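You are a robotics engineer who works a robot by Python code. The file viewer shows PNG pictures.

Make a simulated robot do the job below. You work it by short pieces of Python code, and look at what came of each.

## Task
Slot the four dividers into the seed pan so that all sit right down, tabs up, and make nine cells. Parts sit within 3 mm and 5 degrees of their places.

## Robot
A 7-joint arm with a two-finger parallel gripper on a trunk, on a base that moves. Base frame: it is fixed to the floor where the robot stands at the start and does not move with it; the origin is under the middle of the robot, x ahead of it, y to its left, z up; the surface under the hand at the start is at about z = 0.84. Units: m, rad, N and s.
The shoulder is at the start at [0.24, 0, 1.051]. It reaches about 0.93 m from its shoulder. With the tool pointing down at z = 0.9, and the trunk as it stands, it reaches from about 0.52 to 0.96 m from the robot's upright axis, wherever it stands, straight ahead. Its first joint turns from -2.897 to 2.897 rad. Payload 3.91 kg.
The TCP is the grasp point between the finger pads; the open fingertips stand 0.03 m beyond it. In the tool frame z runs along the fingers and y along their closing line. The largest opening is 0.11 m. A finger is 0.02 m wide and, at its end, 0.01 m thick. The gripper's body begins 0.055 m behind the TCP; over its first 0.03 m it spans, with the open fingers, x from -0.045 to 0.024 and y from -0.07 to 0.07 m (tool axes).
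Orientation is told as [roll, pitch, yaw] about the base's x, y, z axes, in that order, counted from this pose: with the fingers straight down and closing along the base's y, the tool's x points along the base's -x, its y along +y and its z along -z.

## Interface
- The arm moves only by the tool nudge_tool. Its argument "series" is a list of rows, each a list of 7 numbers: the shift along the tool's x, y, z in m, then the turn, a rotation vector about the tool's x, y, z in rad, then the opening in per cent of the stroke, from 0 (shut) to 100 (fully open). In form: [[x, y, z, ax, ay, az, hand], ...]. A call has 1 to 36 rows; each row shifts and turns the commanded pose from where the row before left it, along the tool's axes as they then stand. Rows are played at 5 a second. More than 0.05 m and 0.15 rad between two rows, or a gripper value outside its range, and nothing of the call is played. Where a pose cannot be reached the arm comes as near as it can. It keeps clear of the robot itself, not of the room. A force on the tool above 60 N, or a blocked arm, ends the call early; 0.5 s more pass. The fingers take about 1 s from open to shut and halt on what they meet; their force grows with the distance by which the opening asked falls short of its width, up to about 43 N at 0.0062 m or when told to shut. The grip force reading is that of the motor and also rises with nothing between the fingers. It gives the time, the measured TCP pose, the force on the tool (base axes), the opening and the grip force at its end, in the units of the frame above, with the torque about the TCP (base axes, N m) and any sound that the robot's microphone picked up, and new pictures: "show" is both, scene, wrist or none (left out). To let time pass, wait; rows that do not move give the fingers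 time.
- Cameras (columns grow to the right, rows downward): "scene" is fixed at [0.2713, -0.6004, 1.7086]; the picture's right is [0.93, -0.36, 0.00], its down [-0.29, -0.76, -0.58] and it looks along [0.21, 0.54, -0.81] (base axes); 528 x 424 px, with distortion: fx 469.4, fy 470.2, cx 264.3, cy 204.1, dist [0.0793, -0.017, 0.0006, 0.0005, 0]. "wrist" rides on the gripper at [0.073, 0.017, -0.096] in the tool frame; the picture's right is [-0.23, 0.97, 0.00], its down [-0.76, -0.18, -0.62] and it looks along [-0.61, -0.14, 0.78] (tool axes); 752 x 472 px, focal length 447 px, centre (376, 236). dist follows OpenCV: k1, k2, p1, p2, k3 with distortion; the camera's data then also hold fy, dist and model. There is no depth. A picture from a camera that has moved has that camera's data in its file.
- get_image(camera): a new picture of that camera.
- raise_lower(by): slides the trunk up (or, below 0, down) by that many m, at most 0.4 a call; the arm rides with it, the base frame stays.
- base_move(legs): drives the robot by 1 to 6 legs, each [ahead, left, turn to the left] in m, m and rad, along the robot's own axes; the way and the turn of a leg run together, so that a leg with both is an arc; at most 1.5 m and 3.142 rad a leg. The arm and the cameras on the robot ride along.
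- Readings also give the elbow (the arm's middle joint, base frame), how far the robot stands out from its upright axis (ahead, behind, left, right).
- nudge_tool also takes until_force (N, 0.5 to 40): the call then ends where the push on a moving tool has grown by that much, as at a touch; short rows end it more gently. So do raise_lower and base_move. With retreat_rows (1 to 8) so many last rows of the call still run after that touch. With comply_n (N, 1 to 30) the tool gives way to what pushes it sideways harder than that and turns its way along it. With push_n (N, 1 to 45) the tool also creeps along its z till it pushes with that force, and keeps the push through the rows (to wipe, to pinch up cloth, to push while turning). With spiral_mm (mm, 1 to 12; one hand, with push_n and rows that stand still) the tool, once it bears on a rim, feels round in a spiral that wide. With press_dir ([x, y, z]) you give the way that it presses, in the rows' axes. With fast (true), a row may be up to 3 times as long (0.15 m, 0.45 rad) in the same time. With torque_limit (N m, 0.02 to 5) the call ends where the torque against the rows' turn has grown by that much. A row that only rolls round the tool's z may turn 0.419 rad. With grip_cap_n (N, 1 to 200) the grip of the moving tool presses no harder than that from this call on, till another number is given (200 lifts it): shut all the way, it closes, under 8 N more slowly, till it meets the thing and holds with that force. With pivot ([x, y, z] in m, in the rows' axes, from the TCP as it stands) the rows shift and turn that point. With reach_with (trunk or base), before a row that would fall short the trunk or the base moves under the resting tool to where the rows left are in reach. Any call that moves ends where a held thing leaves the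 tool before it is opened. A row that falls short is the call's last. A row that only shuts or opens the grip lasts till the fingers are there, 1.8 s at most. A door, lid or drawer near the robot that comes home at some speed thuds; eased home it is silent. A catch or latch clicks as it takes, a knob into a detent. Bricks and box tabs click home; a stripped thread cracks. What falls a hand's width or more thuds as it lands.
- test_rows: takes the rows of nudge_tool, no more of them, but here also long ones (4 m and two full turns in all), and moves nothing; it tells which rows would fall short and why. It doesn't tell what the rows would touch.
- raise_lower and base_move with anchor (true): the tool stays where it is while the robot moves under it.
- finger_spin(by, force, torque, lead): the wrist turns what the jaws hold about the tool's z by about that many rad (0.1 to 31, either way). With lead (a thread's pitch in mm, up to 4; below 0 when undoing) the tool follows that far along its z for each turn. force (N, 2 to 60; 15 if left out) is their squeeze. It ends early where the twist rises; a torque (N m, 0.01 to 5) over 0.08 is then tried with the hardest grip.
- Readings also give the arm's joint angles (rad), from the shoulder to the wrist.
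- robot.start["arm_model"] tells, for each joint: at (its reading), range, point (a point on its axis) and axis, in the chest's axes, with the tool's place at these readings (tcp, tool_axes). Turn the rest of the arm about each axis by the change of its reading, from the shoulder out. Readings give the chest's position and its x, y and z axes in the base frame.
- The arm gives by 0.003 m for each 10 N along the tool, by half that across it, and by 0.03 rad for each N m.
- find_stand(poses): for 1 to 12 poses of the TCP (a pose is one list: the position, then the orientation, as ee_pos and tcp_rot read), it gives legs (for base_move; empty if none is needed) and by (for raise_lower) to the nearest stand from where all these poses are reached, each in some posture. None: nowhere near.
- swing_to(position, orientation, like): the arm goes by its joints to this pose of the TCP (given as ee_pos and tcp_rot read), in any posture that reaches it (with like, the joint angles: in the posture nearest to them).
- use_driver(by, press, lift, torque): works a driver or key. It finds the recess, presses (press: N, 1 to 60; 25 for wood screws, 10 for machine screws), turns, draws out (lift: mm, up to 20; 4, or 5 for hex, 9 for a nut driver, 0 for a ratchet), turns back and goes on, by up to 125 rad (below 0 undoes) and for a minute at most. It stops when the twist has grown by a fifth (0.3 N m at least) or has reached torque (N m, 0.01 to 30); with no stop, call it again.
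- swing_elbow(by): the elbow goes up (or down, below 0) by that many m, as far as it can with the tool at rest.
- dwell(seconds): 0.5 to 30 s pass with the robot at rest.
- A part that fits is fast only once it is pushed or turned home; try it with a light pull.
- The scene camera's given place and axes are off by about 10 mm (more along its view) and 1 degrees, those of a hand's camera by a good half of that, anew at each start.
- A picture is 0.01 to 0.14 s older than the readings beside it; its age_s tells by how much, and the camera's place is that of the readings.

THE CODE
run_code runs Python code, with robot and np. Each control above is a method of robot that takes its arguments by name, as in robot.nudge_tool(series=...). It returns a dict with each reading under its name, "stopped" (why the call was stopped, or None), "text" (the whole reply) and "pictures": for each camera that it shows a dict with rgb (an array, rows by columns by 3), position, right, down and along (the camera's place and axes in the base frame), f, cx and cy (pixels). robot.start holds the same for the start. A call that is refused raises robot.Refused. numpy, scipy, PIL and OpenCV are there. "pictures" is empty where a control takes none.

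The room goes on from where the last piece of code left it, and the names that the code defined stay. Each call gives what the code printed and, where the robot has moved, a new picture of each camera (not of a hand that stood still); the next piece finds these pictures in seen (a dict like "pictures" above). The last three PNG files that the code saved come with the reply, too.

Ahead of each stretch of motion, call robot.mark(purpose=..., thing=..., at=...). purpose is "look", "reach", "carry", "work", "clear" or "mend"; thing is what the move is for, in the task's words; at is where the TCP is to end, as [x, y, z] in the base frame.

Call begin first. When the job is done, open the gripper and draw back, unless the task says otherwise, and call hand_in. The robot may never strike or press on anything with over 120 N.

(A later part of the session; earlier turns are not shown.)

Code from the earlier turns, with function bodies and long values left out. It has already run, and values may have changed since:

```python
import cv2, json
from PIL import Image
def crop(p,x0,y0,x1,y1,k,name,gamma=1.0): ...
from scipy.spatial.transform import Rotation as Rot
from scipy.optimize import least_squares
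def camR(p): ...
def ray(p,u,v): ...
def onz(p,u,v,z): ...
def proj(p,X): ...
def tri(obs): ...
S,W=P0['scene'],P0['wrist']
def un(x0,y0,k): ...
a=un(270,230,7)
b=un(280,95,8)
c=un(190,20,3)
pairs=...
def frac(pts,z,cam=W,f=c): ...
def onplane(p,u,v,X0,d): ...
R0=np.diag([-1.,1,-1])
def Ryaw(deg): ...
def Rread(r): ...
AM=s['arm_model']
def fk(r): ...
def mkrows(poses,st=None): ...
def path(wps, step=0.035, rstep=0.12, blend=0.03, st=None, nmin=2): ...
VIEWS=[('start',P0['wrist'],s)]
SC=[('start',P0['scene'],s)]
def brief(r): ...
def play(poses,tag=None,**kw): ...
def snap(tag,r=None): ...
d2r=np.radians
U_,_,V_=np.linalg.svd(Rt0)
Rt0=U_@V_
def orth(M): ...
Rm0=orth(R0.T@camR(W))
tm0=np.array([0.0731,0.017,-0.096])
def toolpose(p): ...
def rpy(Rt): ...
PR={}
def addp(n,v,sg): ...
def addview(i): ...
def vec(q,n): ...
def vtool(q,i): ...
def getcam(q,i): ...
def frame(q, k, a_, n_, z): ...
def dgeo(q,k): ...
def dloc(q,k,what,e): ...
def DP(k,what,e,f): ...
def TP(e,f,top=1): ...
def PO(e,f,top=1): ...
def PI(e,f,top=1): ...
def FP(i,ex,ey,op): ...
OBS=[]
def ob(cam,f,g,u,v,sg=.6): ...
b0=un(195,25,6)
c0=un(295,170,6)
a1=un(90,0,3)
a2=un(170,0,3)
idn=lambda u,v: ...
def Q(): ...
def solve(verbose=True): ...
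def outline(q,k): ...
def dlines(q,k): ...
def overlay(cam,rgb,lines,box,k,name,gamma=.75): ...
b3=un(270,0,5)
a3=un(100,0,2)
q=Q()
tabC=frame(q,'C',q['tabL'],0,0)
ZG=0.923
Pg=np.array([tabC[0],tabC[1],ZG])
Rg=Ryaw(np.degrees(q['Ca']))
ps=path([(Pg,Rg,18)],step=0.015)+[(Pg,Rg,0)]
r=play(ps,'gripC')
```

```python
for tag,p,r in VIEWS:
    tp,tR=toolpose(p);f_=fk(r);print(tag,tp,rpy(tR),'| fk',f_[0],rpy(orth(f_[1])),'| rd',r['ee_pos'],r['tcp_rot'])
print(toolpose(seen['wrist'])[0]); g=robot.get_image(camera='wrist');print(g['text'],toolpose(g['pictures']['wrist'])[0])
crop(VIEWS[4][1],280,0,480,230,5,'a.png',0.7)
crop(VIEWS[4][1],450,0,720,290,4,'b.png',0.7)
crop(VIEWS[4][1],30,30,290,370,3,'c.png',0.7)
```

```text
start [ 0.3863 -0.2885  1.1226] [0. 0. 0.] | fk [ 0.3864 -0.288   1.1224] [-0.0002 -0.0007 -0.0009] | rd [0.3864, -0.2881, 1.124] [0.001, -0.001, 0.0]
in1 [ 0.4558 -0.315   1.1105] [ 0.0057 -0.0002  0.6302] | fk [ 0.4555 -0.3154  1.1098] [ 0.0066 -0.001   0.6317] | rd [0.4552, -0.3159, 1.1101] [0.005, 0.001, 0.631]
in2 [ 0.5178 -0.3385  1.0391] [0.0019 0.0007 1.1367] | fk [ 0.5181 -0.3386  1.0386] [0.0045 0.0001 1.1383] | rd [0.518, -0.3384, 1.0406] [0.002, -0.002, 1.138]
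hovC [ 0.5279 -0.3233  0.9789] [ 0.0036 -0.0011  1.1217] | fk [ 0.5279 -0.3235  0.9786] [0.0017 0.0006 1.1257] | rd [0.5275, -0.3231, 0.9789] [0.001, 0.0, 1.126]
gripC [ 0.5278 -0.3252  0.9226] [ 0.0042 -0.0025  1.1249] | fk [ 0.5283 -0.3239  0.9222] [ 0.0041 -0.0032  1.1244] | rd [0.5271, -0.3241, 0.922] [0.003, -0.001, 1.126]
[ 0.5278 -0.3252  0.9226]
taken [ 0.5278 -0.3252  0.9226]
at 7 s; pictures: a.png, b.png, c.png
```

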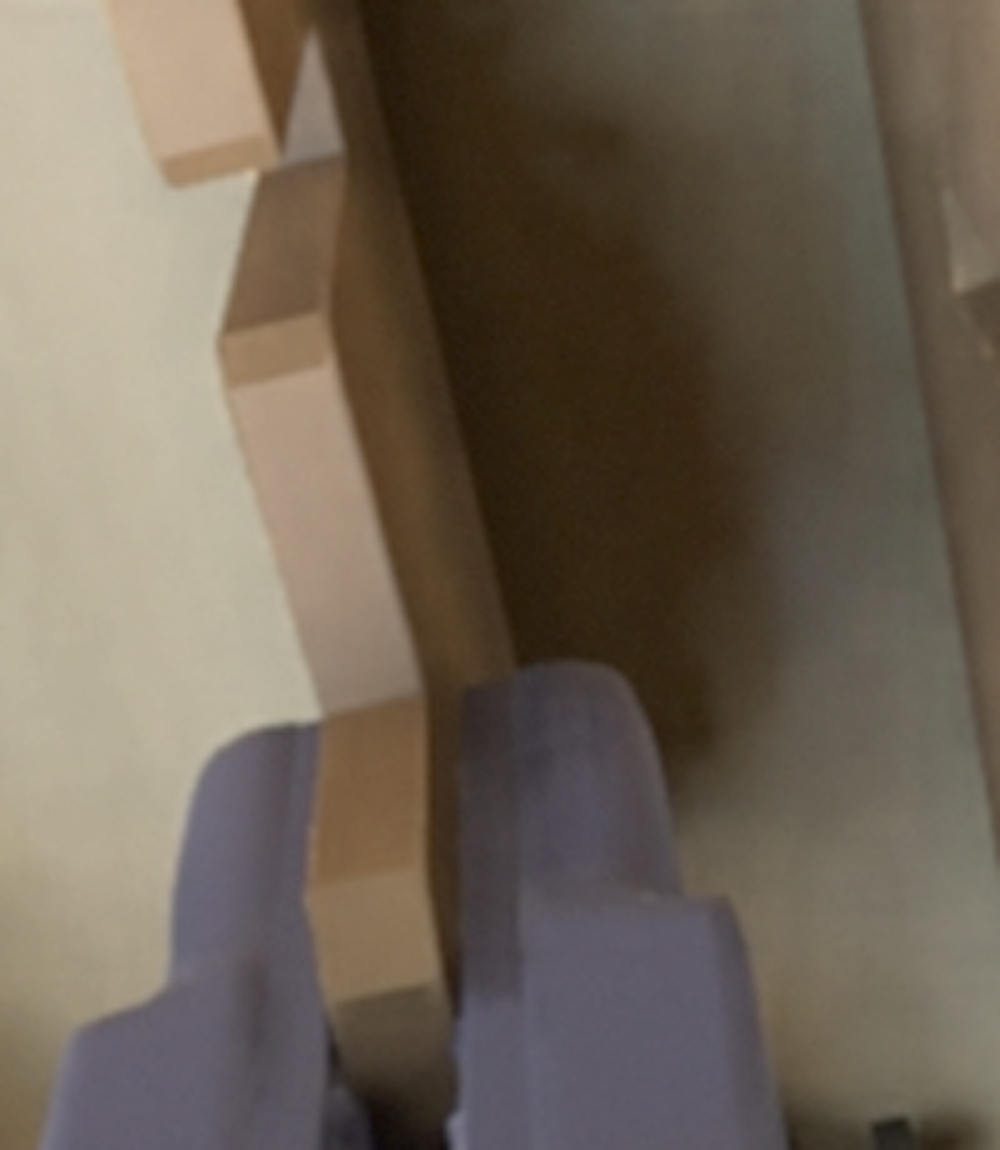

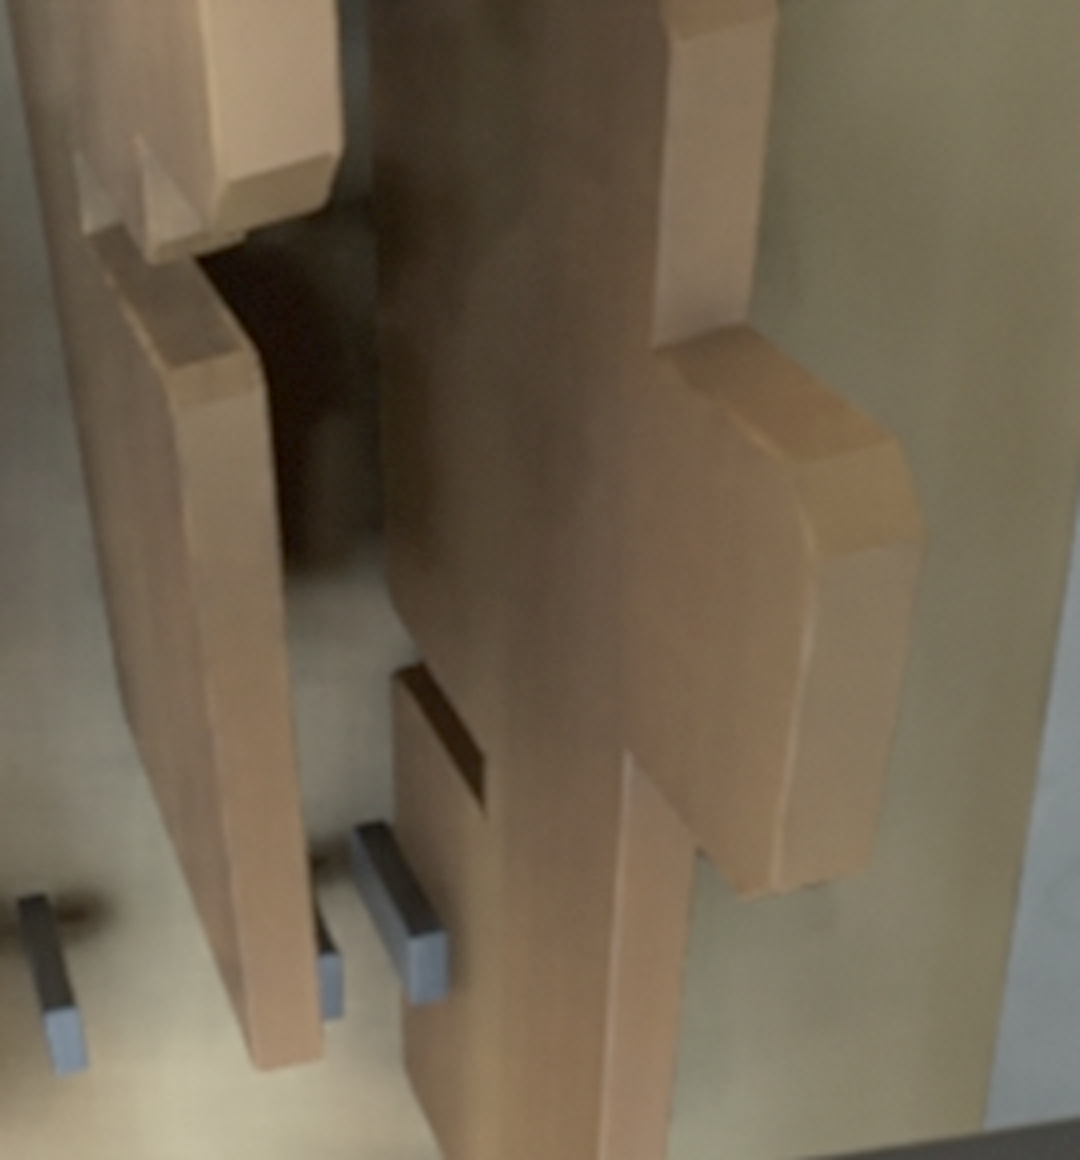

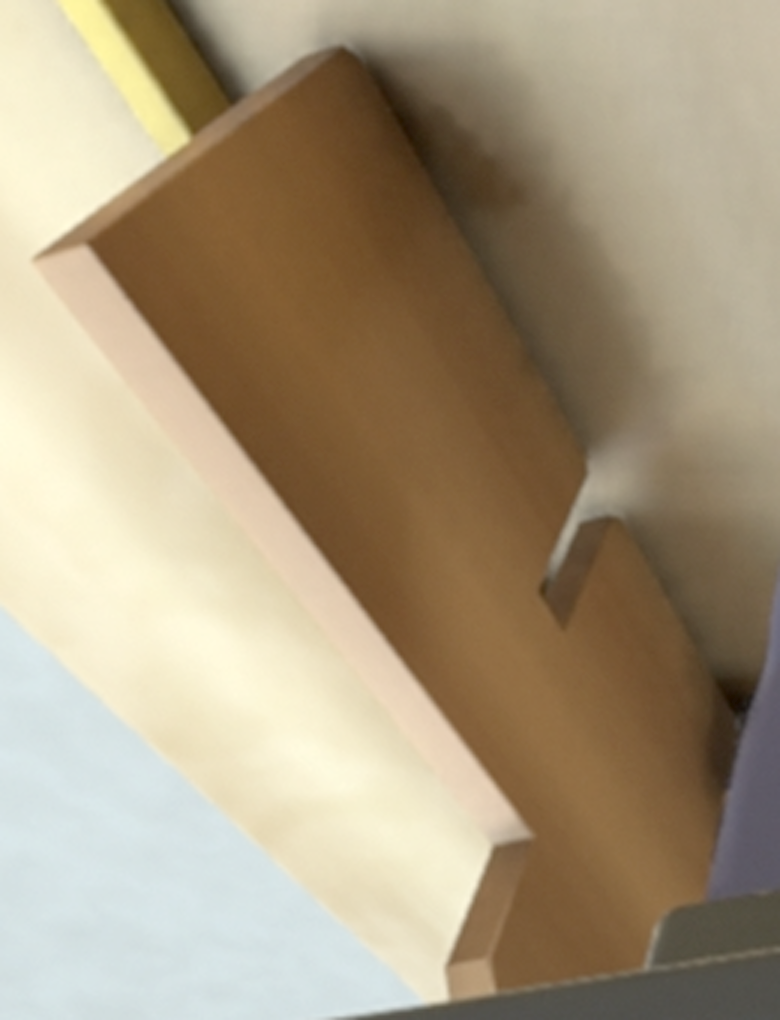

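```python
_fc={}
def fused(i):
    if i not in _fc:
        tag,p,r=VIEWS[i];tp,tR=toolpose(p);fp,fR=fk(r)
        _fc[i]=(0.3*tp+0.4*fp+0.3*np.array(r['ee_pos']),orth(0.35*tR+0.35*fR+0.3*Rread(r)))
    return _fc[i]
def vtool(q,i):
    tp,tR=fused(i)
    if f'v{i}tx' in q: tp=tp+vec(q,f'v{i}t');tR=Rot.from_rotvec(vec(q,f'v{i}r')).as_matrix()@tR
    return tp,tR
_dl=dloc
def dloc(q,k,what,e):
    L,tb,sl=dgeo(q,k)
    if what=='sh':return tb+e*q['tw']/2,q['H']+q['th']-q['tc']
    if what[0] in 'mn':
        x,up=sl[int(what[1])]
        if what[0]=='m':return x+e*(q['sw']/2+q['sc']),(q['H'] if up>0 else 0)
        return x+e*q['sw']/2,(q['H']-q['sc'] if up>0 else q['sc'])
    return _dl(q,k,what,e)
def addheld(k):
    addp('h'+k+'x',0,.002);addp('h'+k+'y',0,.00015);addp('h'+k+'z',.0755,.0015)
    addp('hr'+k+'x',0,.002);addp('hr'+k+'y',0,.004);addp('hr'+k+'z',0,.002)
SGN={'A':1,'B':1,'C':1,'D':1}
def heldloc(q,k,a_,n_,z):
    L,tb,sl=dgeo(q,k);h=vec(q,'h'+k)
    return Rot.from_rotvec(vec(q,'hr'+k)).as_matrix()@(np.array([-(a_-tb)*SGN[k],-n_*SGN[k],-z])+h)
def HP(i,k,what,e,f):
    def g(q):
        a_,z=dloc(q,k,what,e);tp,tR=vtool(q,i);return tp+tR@heldloc(q,k,a_,f*q['t']/2,z)
    return g
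def hlines(q,i,k):
    tp,tR=vtool(q,i);return [np.array([tp+tR@heldloc(q,k,a_,f*q['t']/2,z) for a_,z in outline(q,k)]) for f in(-1,1)]
addview(4);addheld('C');a4=un(280,0,5);b4=un(450,0,4);c4=un(30,30,3)
for w,e,f,u,v in [('m0',-1,1,158,158),('m0',-1,-1,266,134),('n0',1,1,218,336),('n0',1,-1,326,311),('m0',1,1,225,389),('m0',1,-1,333,364),('root',-1,1,325,715),('root',-1,-1,423,693),('sh',-1,1,307,889),('sh',-1,-1,424,863),('tab',-1,1,326,1009),('tab',-1,-1,443,982),('s0',1,-1,347,154)]:ob(4,a4,HP(4,'C',w,e,f),u,v)
for g,u,v in [(DP('B','tab',1,1),222,182),(DP('B','tab',1,-1),342,152),(DP('B','m1',1,1),180,408),(DP('B','m1',1,-1),269,388),(DP('B','top',1,1),256,1070),(DP('B','top',1,-1),324,1057),(DP('A','m0',1,1),672,42),(DP('A','m0',1,-1),778,17),(DP('A','root',-1,1),655,347),(DP('A','root',-1,-1),750,324),(DP('A','sh',-1,1),793,464),(DP('A','sh',-1,-1),901,438),(DP('A','tab',-1,1),816,556),(DP('A','tab',-1,-1),926,531),(DP('A','root',1,1),627,750),(DP('A','s1',1,1),486,812)]:ob(4,b4,g,u,v)
for g,u,v in [(DP('D','top',-1,1),33,260),(DP('D','top',-1,-1),90,244),(DP('D','root',-1,-1),534,837),(DP('D','root',-1,1),494,847),(DP('D','sh',-1,-1),491,959),(DP('D','s0',1,-1),565,630),(DP('D','s0',-1,-1),539,590)]:ob(4,c4,g,u,v)
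solve();q=Q();print(vtool(q,4)[0],rpy(vtool(q,4)[1]))
tgt=frame(q,'P',q['tabL'],q['u1'],0);print(tgt)
robot.mark(purpose='carry',thing='long divider with both slots up',at=[float(tgt[0]),float(tgt[1]),0.928])
mid=frame(q,'P',-0.135,q['u1']-0.012,0);print(mid)
r=play(path([([Pg[0],Pg[1],1.055],Rg,0),([mid[0],mid[1],1.065],Ryaw(69),0)],step=0.03,blend=0.045),'carC1')
crop(VIEWS[-1][1],60,0,560,370,2.5,'a.png',0.8)
```

```text
rms 0.7496478429516601 [(np.int64(4), 0, array([ 0.7, -2.2])), (np.int64(77), 1, array([-0.9, -3.1])), (np.int64(158), 4, array([ 0.3, -2.5])), (np.int64(163), 4, array([-2.2,  1.3])), (np.int64(164), 4, array([-2.8, -0.3]))]
wtx -2.8±0.5; wrx -11.6±1.1; stx 11.7±4.6; srx -15.7±6.3; wty 0.1±0.3; wry -12.2±1.3; sty 1.5±4.9; sry 5.5±5.6; wtz 1.7±0.8; wrz 0.7±2.2; stz 9.0±4.7; srz -2.5±2.9; z0 845.1±0.9; H 60.1±0.4; t 5.6±0.0; th 21.9±0.1; tw 32.1±0.1; tc 3.9±0.1; LL 239.2±0.5; LS 169.9±0.4; v1 -28.1±0.2; v2 51.5±0.3; u1 -37.3±0.3; u2 17.8±0.2; sw 7.2±0.1; sd 30.3±0.3; tabL 11.7±0.2; tabS -10.2±0.1; sc 1.9±0.1; Ax 459.4±0.3; Ay -303.1±0.4; Aa 1163.5±2.6; Bx 474.8±0.3; By -344.2±0.3; Ba 1175.7±2.7; Cx 523.0±0.3; Cy -334.3±0.4; Ca 1123.5±2.8; Dx 612.2±0.4; Dy -316.4±0.4; Da 1154.3±2.9; Tx 528.4±0.7; Ty -322.1±0.5; Ta 1160.3±2.7; TW 188.6±0.8; TL 278.4±1.1; TH 10.6±1.3; Px 696.7±1.2; Py -5.5±1.5; Pa 1238.3±4.5; PW 186.7±0.9; PL 255.3±2.2; PH 68.2±1.6; wall 13.6±0.6; gd 6.0±4.0; gw 7.0±3.0; pf 5.0±4.0; gc 3.0±3.0; fw 9.5±0.2; fz 29.9±0.5; fo 0.9±0.3; v0tx -0.2±0.3; v0rx 0.4±0.9; v0ty 0.1±0.3; v0ry 0.2±0.9; v0tz -0.0±0.3; v0rz 0.2±0.8; v1tx -0.1±0.2; v1rx -0.4±0.9; v1ty -0.3±0.2; v1ry 0.0±0.9; v1tz -0.2±0.3; v1rz -0.6±0.8; v2tx 0.2±0.2; v2rx 0.1±0.9; v2ty -0.1±0.2; v2ry -0.4±0.9; v2tz -0.1±0.2; v2rz 0.2±0.8; v3tx -0.3±0.2; v3rx 0.3±1.0; v3ty -0.0±0.2; v3ry 0.2±1.0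; v3tz -0.1±0.3; v3rz -0.1±0.9; v4tx 0.5±0.2; v4rx 0.1±0.9; v4ty 0.3±0.2; v4ry -0.0±0.9; v4tz 0.4±0.3; v4rz 0.0±0.8; hCx 0.3±0.4; hCy 0.1±0.1; hCz 76.3±0.9; hrCx -0.7±1.8; hrCy 0.3±3.3; hrCz 0.6±1.9
[ 0.5283 -0.324   0.9227] [ 0.0038 -0.0024  1.1251]
[0.6653 0.0178 0.8451]
[ 0.6061 -0.117   0.8451]
t 10.2 stop: None pos [0.606, -0.1163, 1.0651] rot [-0.002, -0.002, 1.201] F [0.3, 0.3, -0.4] M [0.0, 0.0, -0.01] open 0.0051 gf 42.7
at 10 s; pictures: scene, wrist, a.png
```

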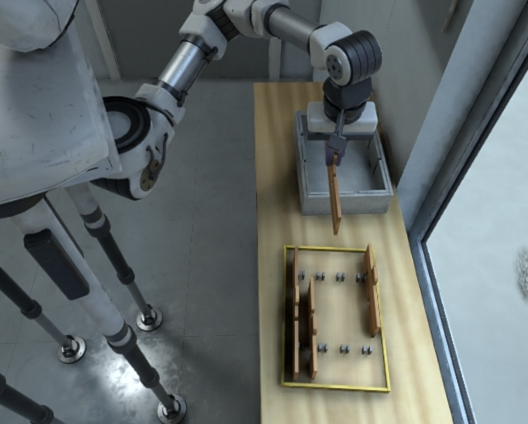

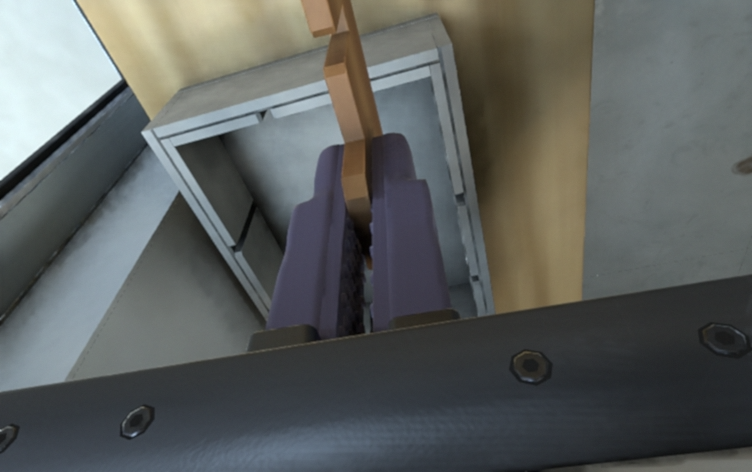

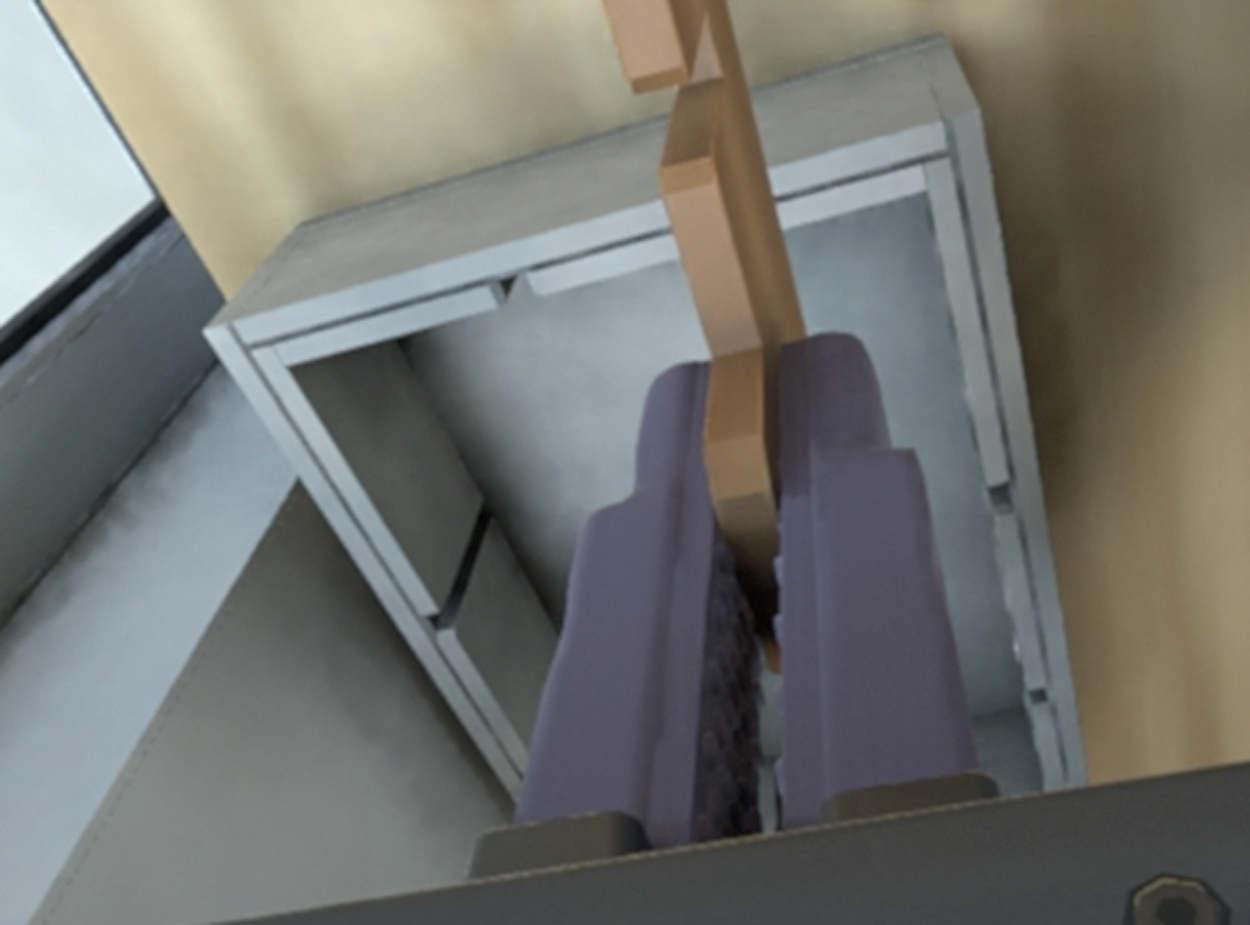

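```python
crop(VIEWS[5][1],130,70,310,270,6,'a.png',0.8)
crop(VIEWS[5][1],360,0,520,320,4,'b.png',0.8)
crop(SC[5][1],280,95,410,245,8,'c.png',0.8)
```

```text
at 10 s; pictures: a.png, b.png, c.png
```

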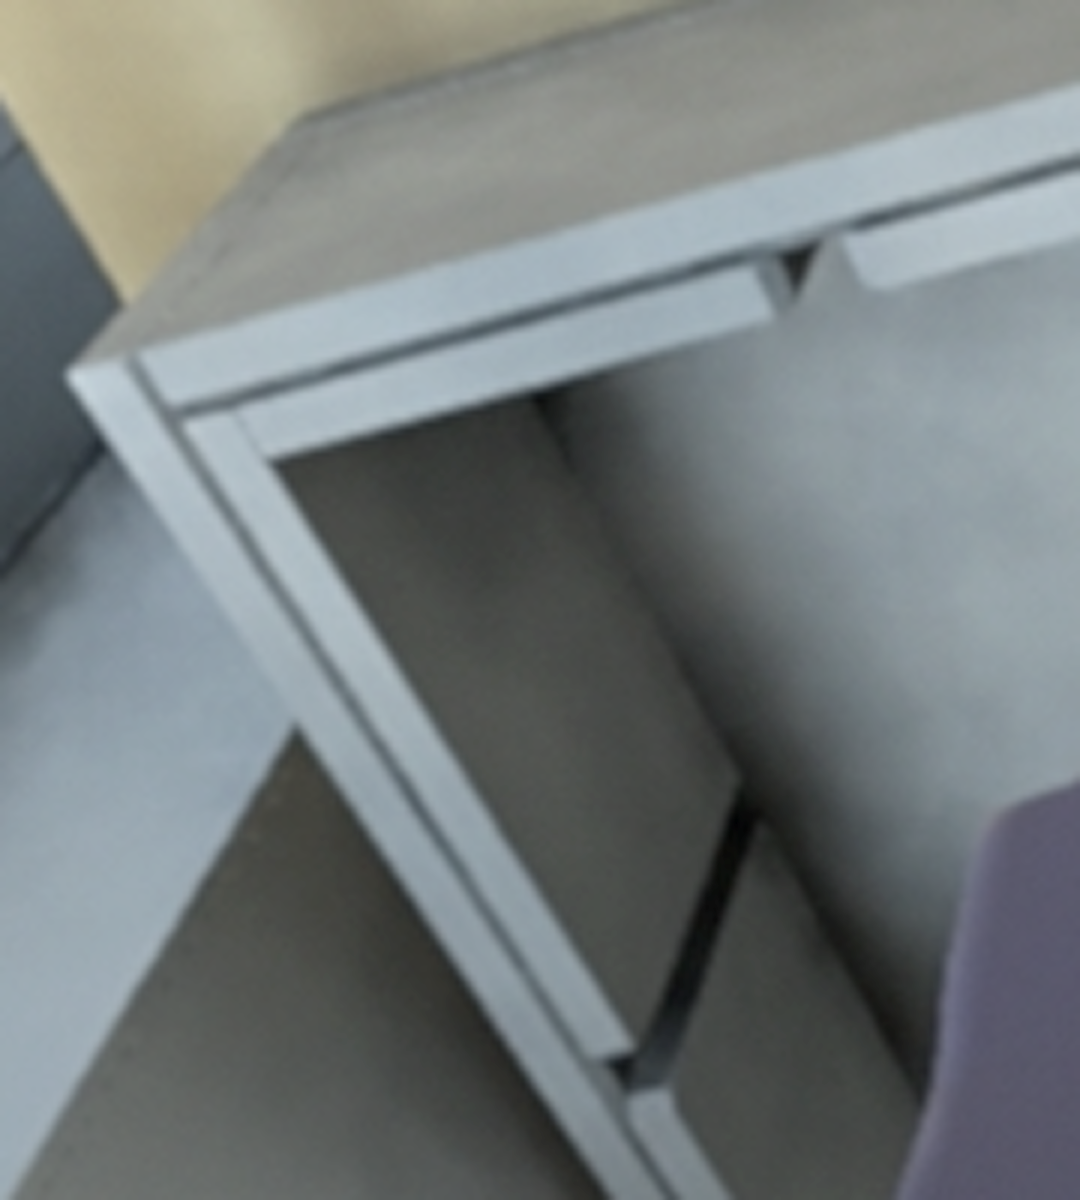

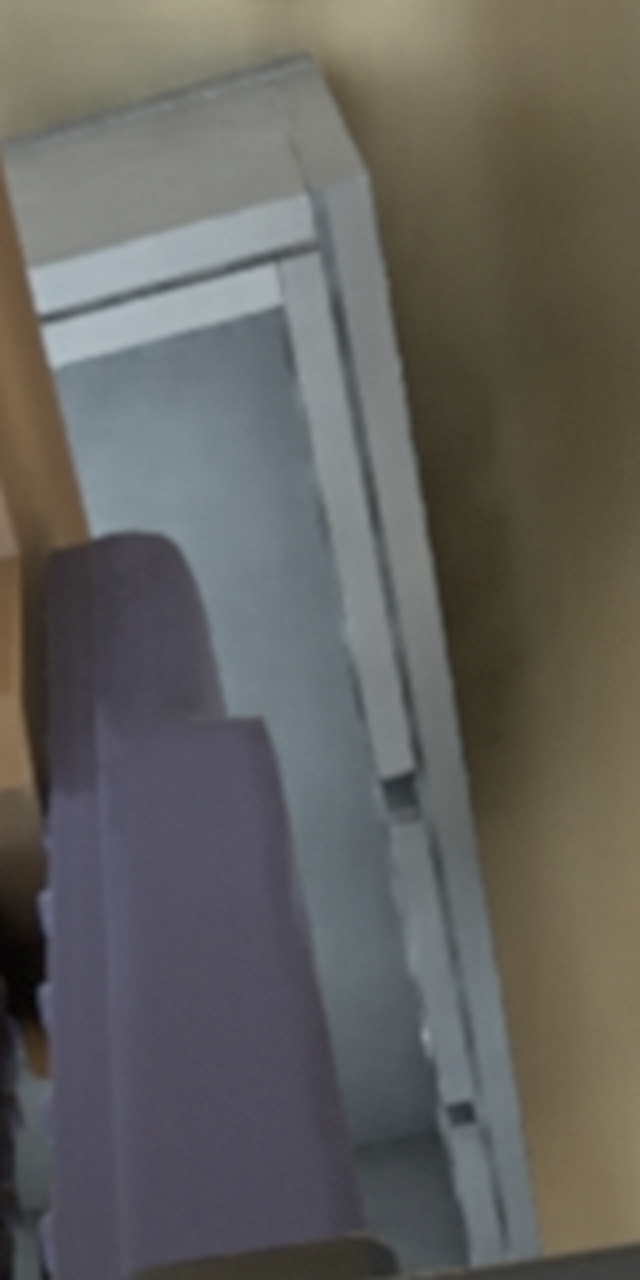

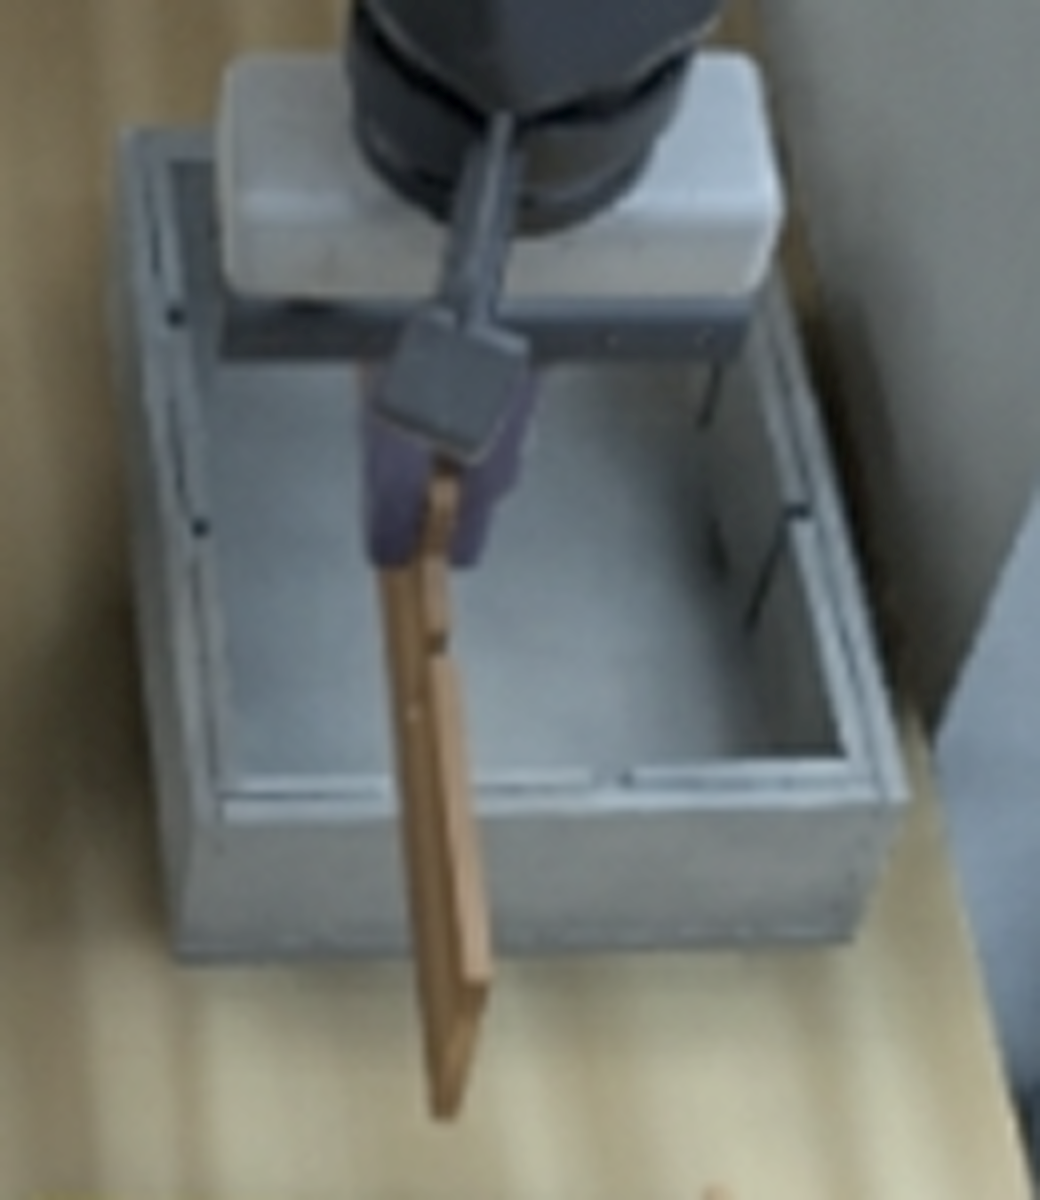

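```python
addview(5);a5=un(130,70,6);b5=un(360,0,4)
for n in('du1','du2','dv1','dv2'):addp(n,0,.001)
addp('gm',.011,.003);addp('ld',.0055,.002)
def GU(j,e,side,dep=0,top=1): # groove j in end wall e; side -1/0/+1; dep 0 inner face..1 back of liner
    return lambda q:frame(q,'P',e*(q['PL']/2-q['wall']+dep*q['ld']),q['u%d'%j]+q['du%d'%j]+side*(q['gm'] if top else q['gw'])/2,q['PH'] if top else q['pf'])
def GV(j,f,side,dep=0,top=1):
    return lambda q:frame(q,'P',q['v%d'%j]+q['dv%d'%j]+side*(q['gm'] if top else q['gw'])/2,f*(q['PW']/2-q['wall']+dep*q['ld']),q['PH'] if top else q['pf'])
for g,u,v in [(PO(-1,1),66,372),(PO(-1,1,0),301,114),(PI(-1,1),273,461),(GU(2,-1,1),776,317),(GU(2,-1,1,1),750,263),(GU(2,-1,-1),869,293),(GU(2,-1,-1,1),843,238),(GV(1,1,-1),637,1050),(GV(1,1,-1,1),593,1060),(GV(1,1,1),672,1098),(GV(1,1,1,1),628,1108)]:ob(5,a5,g,u,v)
ob(5,a5,GV(1,1,-1,0,0),745,780,1.5)
for g,u,v in [(PO(-1,-1),369,175),(PO(-1,-1,0),312,53),(PI(-1,-1),284,303),(GV(1,-1,-1),381,779),(GV(1,-1,-1,1),415,771),(GV(1,-1,1),389,825),(GV(1,-1,1,1),421,818),(GV(2,-1,0,.5),461,1114)]:ob(5,b5,g,u,v)
ob(5,b5,PI(1,-1,0),438,1130,1.5)
for g,u,v in [(PO(1,-1),122,129),(GV(1,-1,0,.5),200,528),(GV(2,-1,0,.5),176,317),(GV(1,1,0,.5),797,511),(GV(2,1,0,.5),746,303),(GU(1,-1,0,.5),410,779),(GU(2,-1,0,.5),613,773),(GU(1,1,0),306,154),(GU(2,1,0),495,148),(HP(5,'C','top',-1,0),479,979)]:ob('S',b,g,u,v)
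solve();q=Q()
def target(q,k,zbot):
    # tool pose that puts held divider k in its grooves with its lower edge at zbot
    L,tb,sl=dgeo(q,k)
    if k in 'CA':
        j=1 if k=='C' else 2;cen=frame(q,'P',0,q['u%d'%j]+q['du%d'%j],0);yaw=q['Pa']
    else:
        j=2 if k=='B' else 1;cen=frame(q,'P',q['v%d'%j]+q['dv%d'%j],0,0);yaw=q['Pa']-np.pi/2
        if k=='D' and SGN['D']==1:yaw+=np.pi
    Rt=Ryaw(np.degrees(yaw))@Rot.from_rotvec(vec(q,'hr'+k)).as_matrix().T;cen[2]=zbot
    return cen-Rt@heldloc(q,k,0,0,0),Rt
rim=q['z0']+q['PH'];Pt,Rt=target(q,'C',rim+0.022);print(rim,Pt,rpy(Rt))
```

```text
rms 0.7605158362166939 [(np.int64(4), 0, array([ 0.6, -2.5])), (np.int64(77), 1, array([-0.9, -3.1])), (np.int64(158), 4, array([ 0.3, -2.5])), (np.int64(164), 4, array([-2.8, -0.3]))]
wtx -2.4±0.4; wrx -11.4±1.1; stx 7.4±3.2; srx -12.2±3.8; wty 0.2±0.2; wry -12.2±1.2; sty -1.7±2.9; sry 0.8±3.9; wtz 0.9±0.8; wrz 0.6±1.7; stz 8.0±3.3; srz -2.6±1.9; z0 844.5±0.9; H 60.7±0.4; t 5.7±0.0; th 22.0±0.1; tw 32.3±0.1; tc 3.9±0.1; LL 239.9±0.5; LS 170.5±0.3; v1 -28.3±0.2; v2 51.6±0.3; u1 -37.4±0.3; u2 17.9±0.2; sw 7.2±0.1; sd 30.7±0.3; tabL 11.7±0.2; tabS -10.2±0.1; sc 1.9±0.1; Ax 459.3±0.3; Ay -303.0±0.4; Aa 1163.6±2.2; Bx 474.7±0.3; By -344.2±0.3; Ba 1175.7±2.2; Cx 523.1±0.3; Cy -334.3±0.4; Ca 1123.4±2.3; Dx 612.6±0.4; Dy -316.4±0.4; Da 1154.4±2.4; Tx 528.4±0.7; Ty -322.1±0.5; Ta 1160.3±2.3; TW 189.0±0.8; TL 279.1±1.1; TH 11.3±1.2; Px 698.2±0.6; Py -2.4±0.9; Pa 1240.7±2.1; PW 187.6±0.6; PL 257.5±1.2; PH 67.6±0.6; wall 13.9±0.2; gd 6.0±4.0; gw 6.1±2.2; pf 8.1±1.6; gc 3.0±3.0; fw 9.6±0.2; fz 29.9±0.5; fo 1.1±0.3; v0tx -0.3±0.3; v0rx 0.6±0.9; v0ty 0.2±0.3; v0ry 0.2±0.9; v0tz 0.1±0.3; v0rz 0.2±0.8; v1tx -0.1±0.2; v1rx -0.0±0.8; v1ty -0.2±0.2; v1ry -0.1±0.9; v1tz -0.0±0.3; v1rz -0.6±0.8; v2tx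 0.2±0.2; v2rx 0.5±0.9; v2ty -0.1±0.2; v2ry -0.7±1.0; v2tz 0.0±0.2; v2rz 0.2±0.8; v3tx -0.2±0.2; v3rx 0.3±1.0; v3ty 0.1±0.2; v3ry 0.1±1.0; v3tz -0.1±0.2; v3rz -0.1±0.9; v4tx 0.7±0.2; v4rx 0.0±0.9; v4ty 0.4±0.2; v4ry 0.1±0.9; v4tz 0.1±0.2; v4rz 0.1±0.8; hCx 0.5±0.4; hCy 0.1±0.1; hCz 76.5±0.9; hrCx -0.6±1.8; hrCy -0.1±3.3; hrCz 0.5±1.8; v5tx -0.1±0.3; v5rx -1.0±1.1; v5ty -0.3±0.3; v5ry -0.1±0.9; v5tz 0.0±0.3; v5rz 0.0±1.0; du1 0.1±0.8; du2 1.0±0.3; dv1 0.3±0.5; dv2 -1.3±0.7; gm 9.5±0.3; ld 5.9±0.2
0.9120376906638668 [0.667  0.0212 1.0106] [-0.0006  0.0001  1.2412]
at 10 s; pictures: none, as the robot has not moved
```

```python
r=play(path([(Pt,Rt,0)],step=0.03),'carC2')
def plines(q):
    L=[np.array([PO(e,f)(q) for e,f in[(-1,-1),(-1,1),(1,1),(1,-1),(-1,-1)]]),np.array([PI(e,f)(q) for e,f in[(-1,-1),(-1,1),(1,1),(1,-1),(-1,-1)]])]
    for G in(GU,GV):
        for j in(1,2):
            for e in(-1,1):
                l=np.array([G(j,e,sd_,dp)(q) for sd_,dp in[(-1,0),(-1,1),(1,1),(1,0)]]);L+=[l,l[:1]]
    return L
overlay(getcam(q,6),VIEWS[6][1]['rgb'],plines(q),(0,0,650,380),2,'a.png')
crop(SC[6][1],280,95,410,225,8,'c.png',0.8)
```

```text
t 12.1 stop: None pos [0.6667, 0.0231, 1.0107] rot [-0.001, 0.003, 1.242] F [-0.1, -0.1, -1.2] M [0.04, -0.01, 0.0] open 0.0051 gf 43.0
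at 12 s; pictures: scene, wrist, a.png, c.png
```

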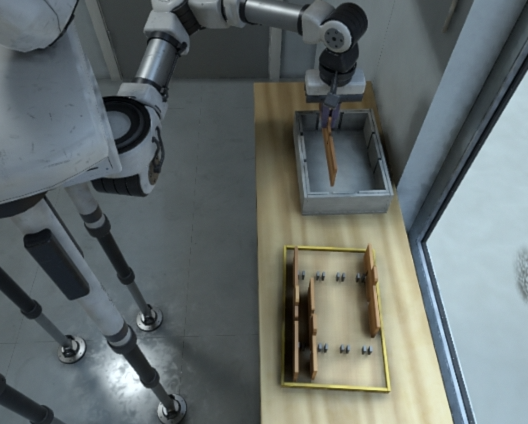

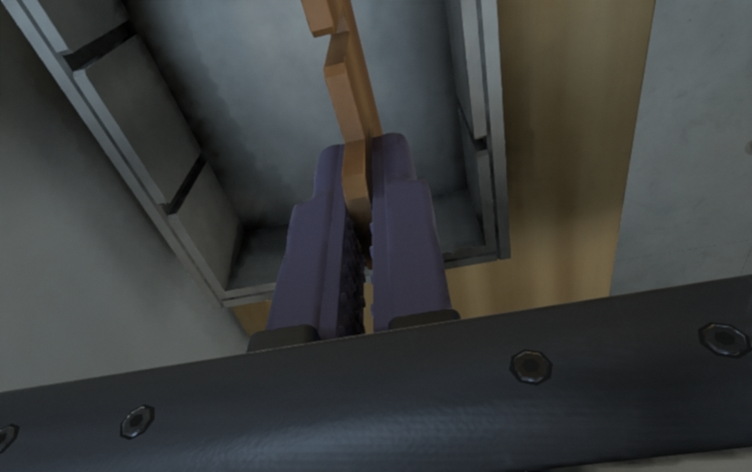

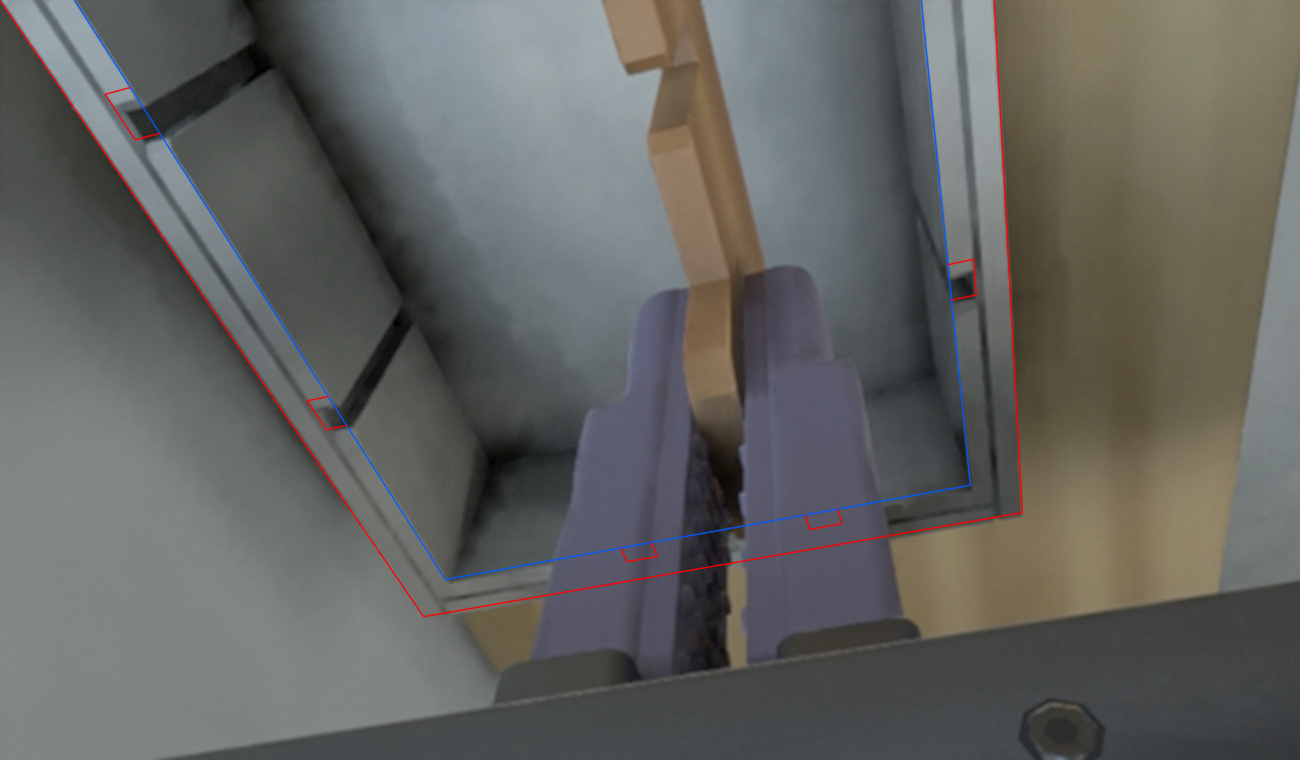

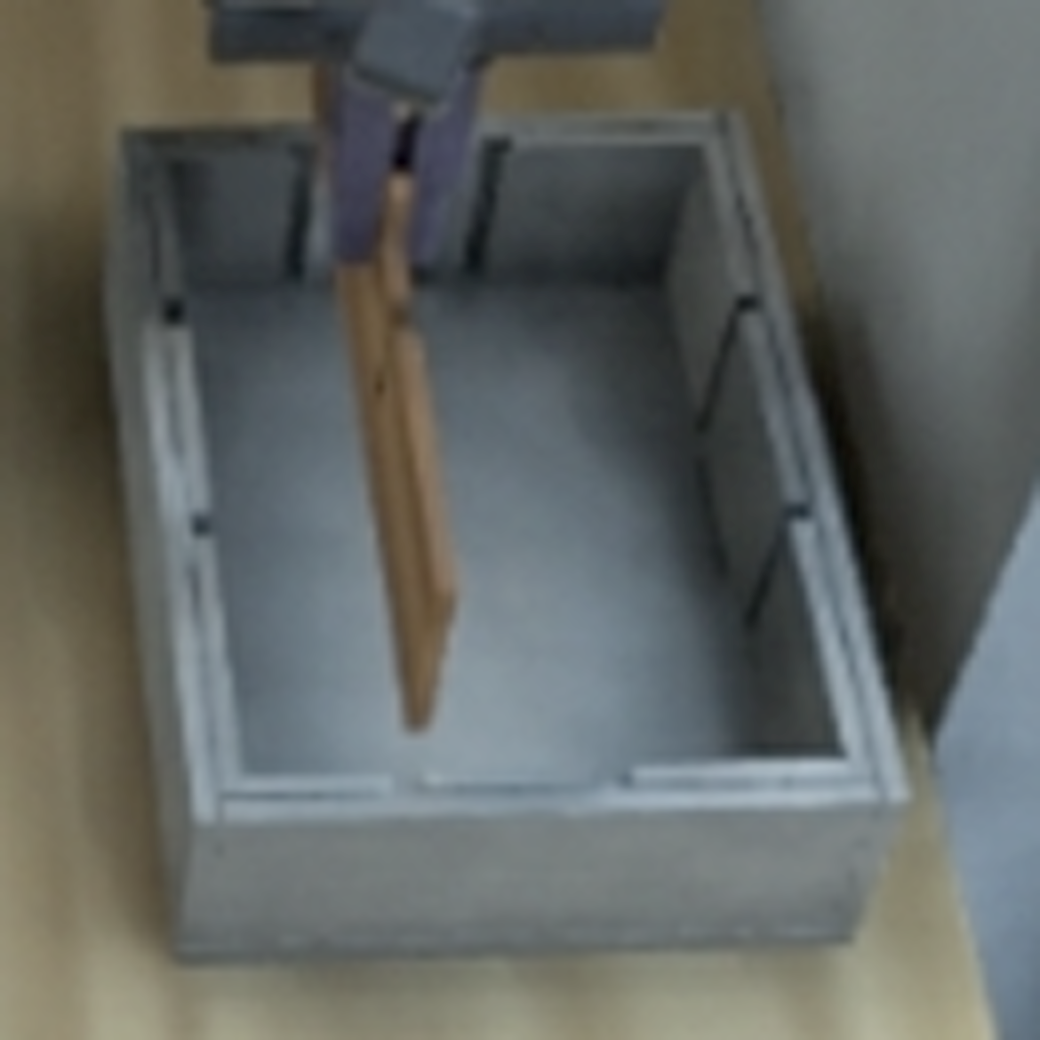

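```python
def cropn(p,x0,y0,x1,y1,k,name,n=0):
    im=p['rgb'].astype(float)
    if n: im=np.mean([im]+[robot.get_image(camera='wrist')['pictures']['wrist']['rgb'].astype(float) for _ in range(n)],0)
    im=im[y0:y1,x0:x1];lo,hi=np.percentile(im,[0.5,99.7]);im=np.clip((im-lo)/(hi-lo),0,1)**.8*255
    Image.fromarray(np.clip(cv2.resize(im,None,fx=k,fy=k,interpolation=cv2.INTER_CUBIC),0,255).astype(np.uint8)).save(name)
cropn(VIEWS[6][1],20,0,160,100,7,'a.png');cropn(VIEWS[6][1],140,140,290,320,6,'b.png');cropn(VIEWS[6][1],420,100,530,280,6,'c.png')
```

```text
at 12 s; pictures: a.png, b.png, c.png
```

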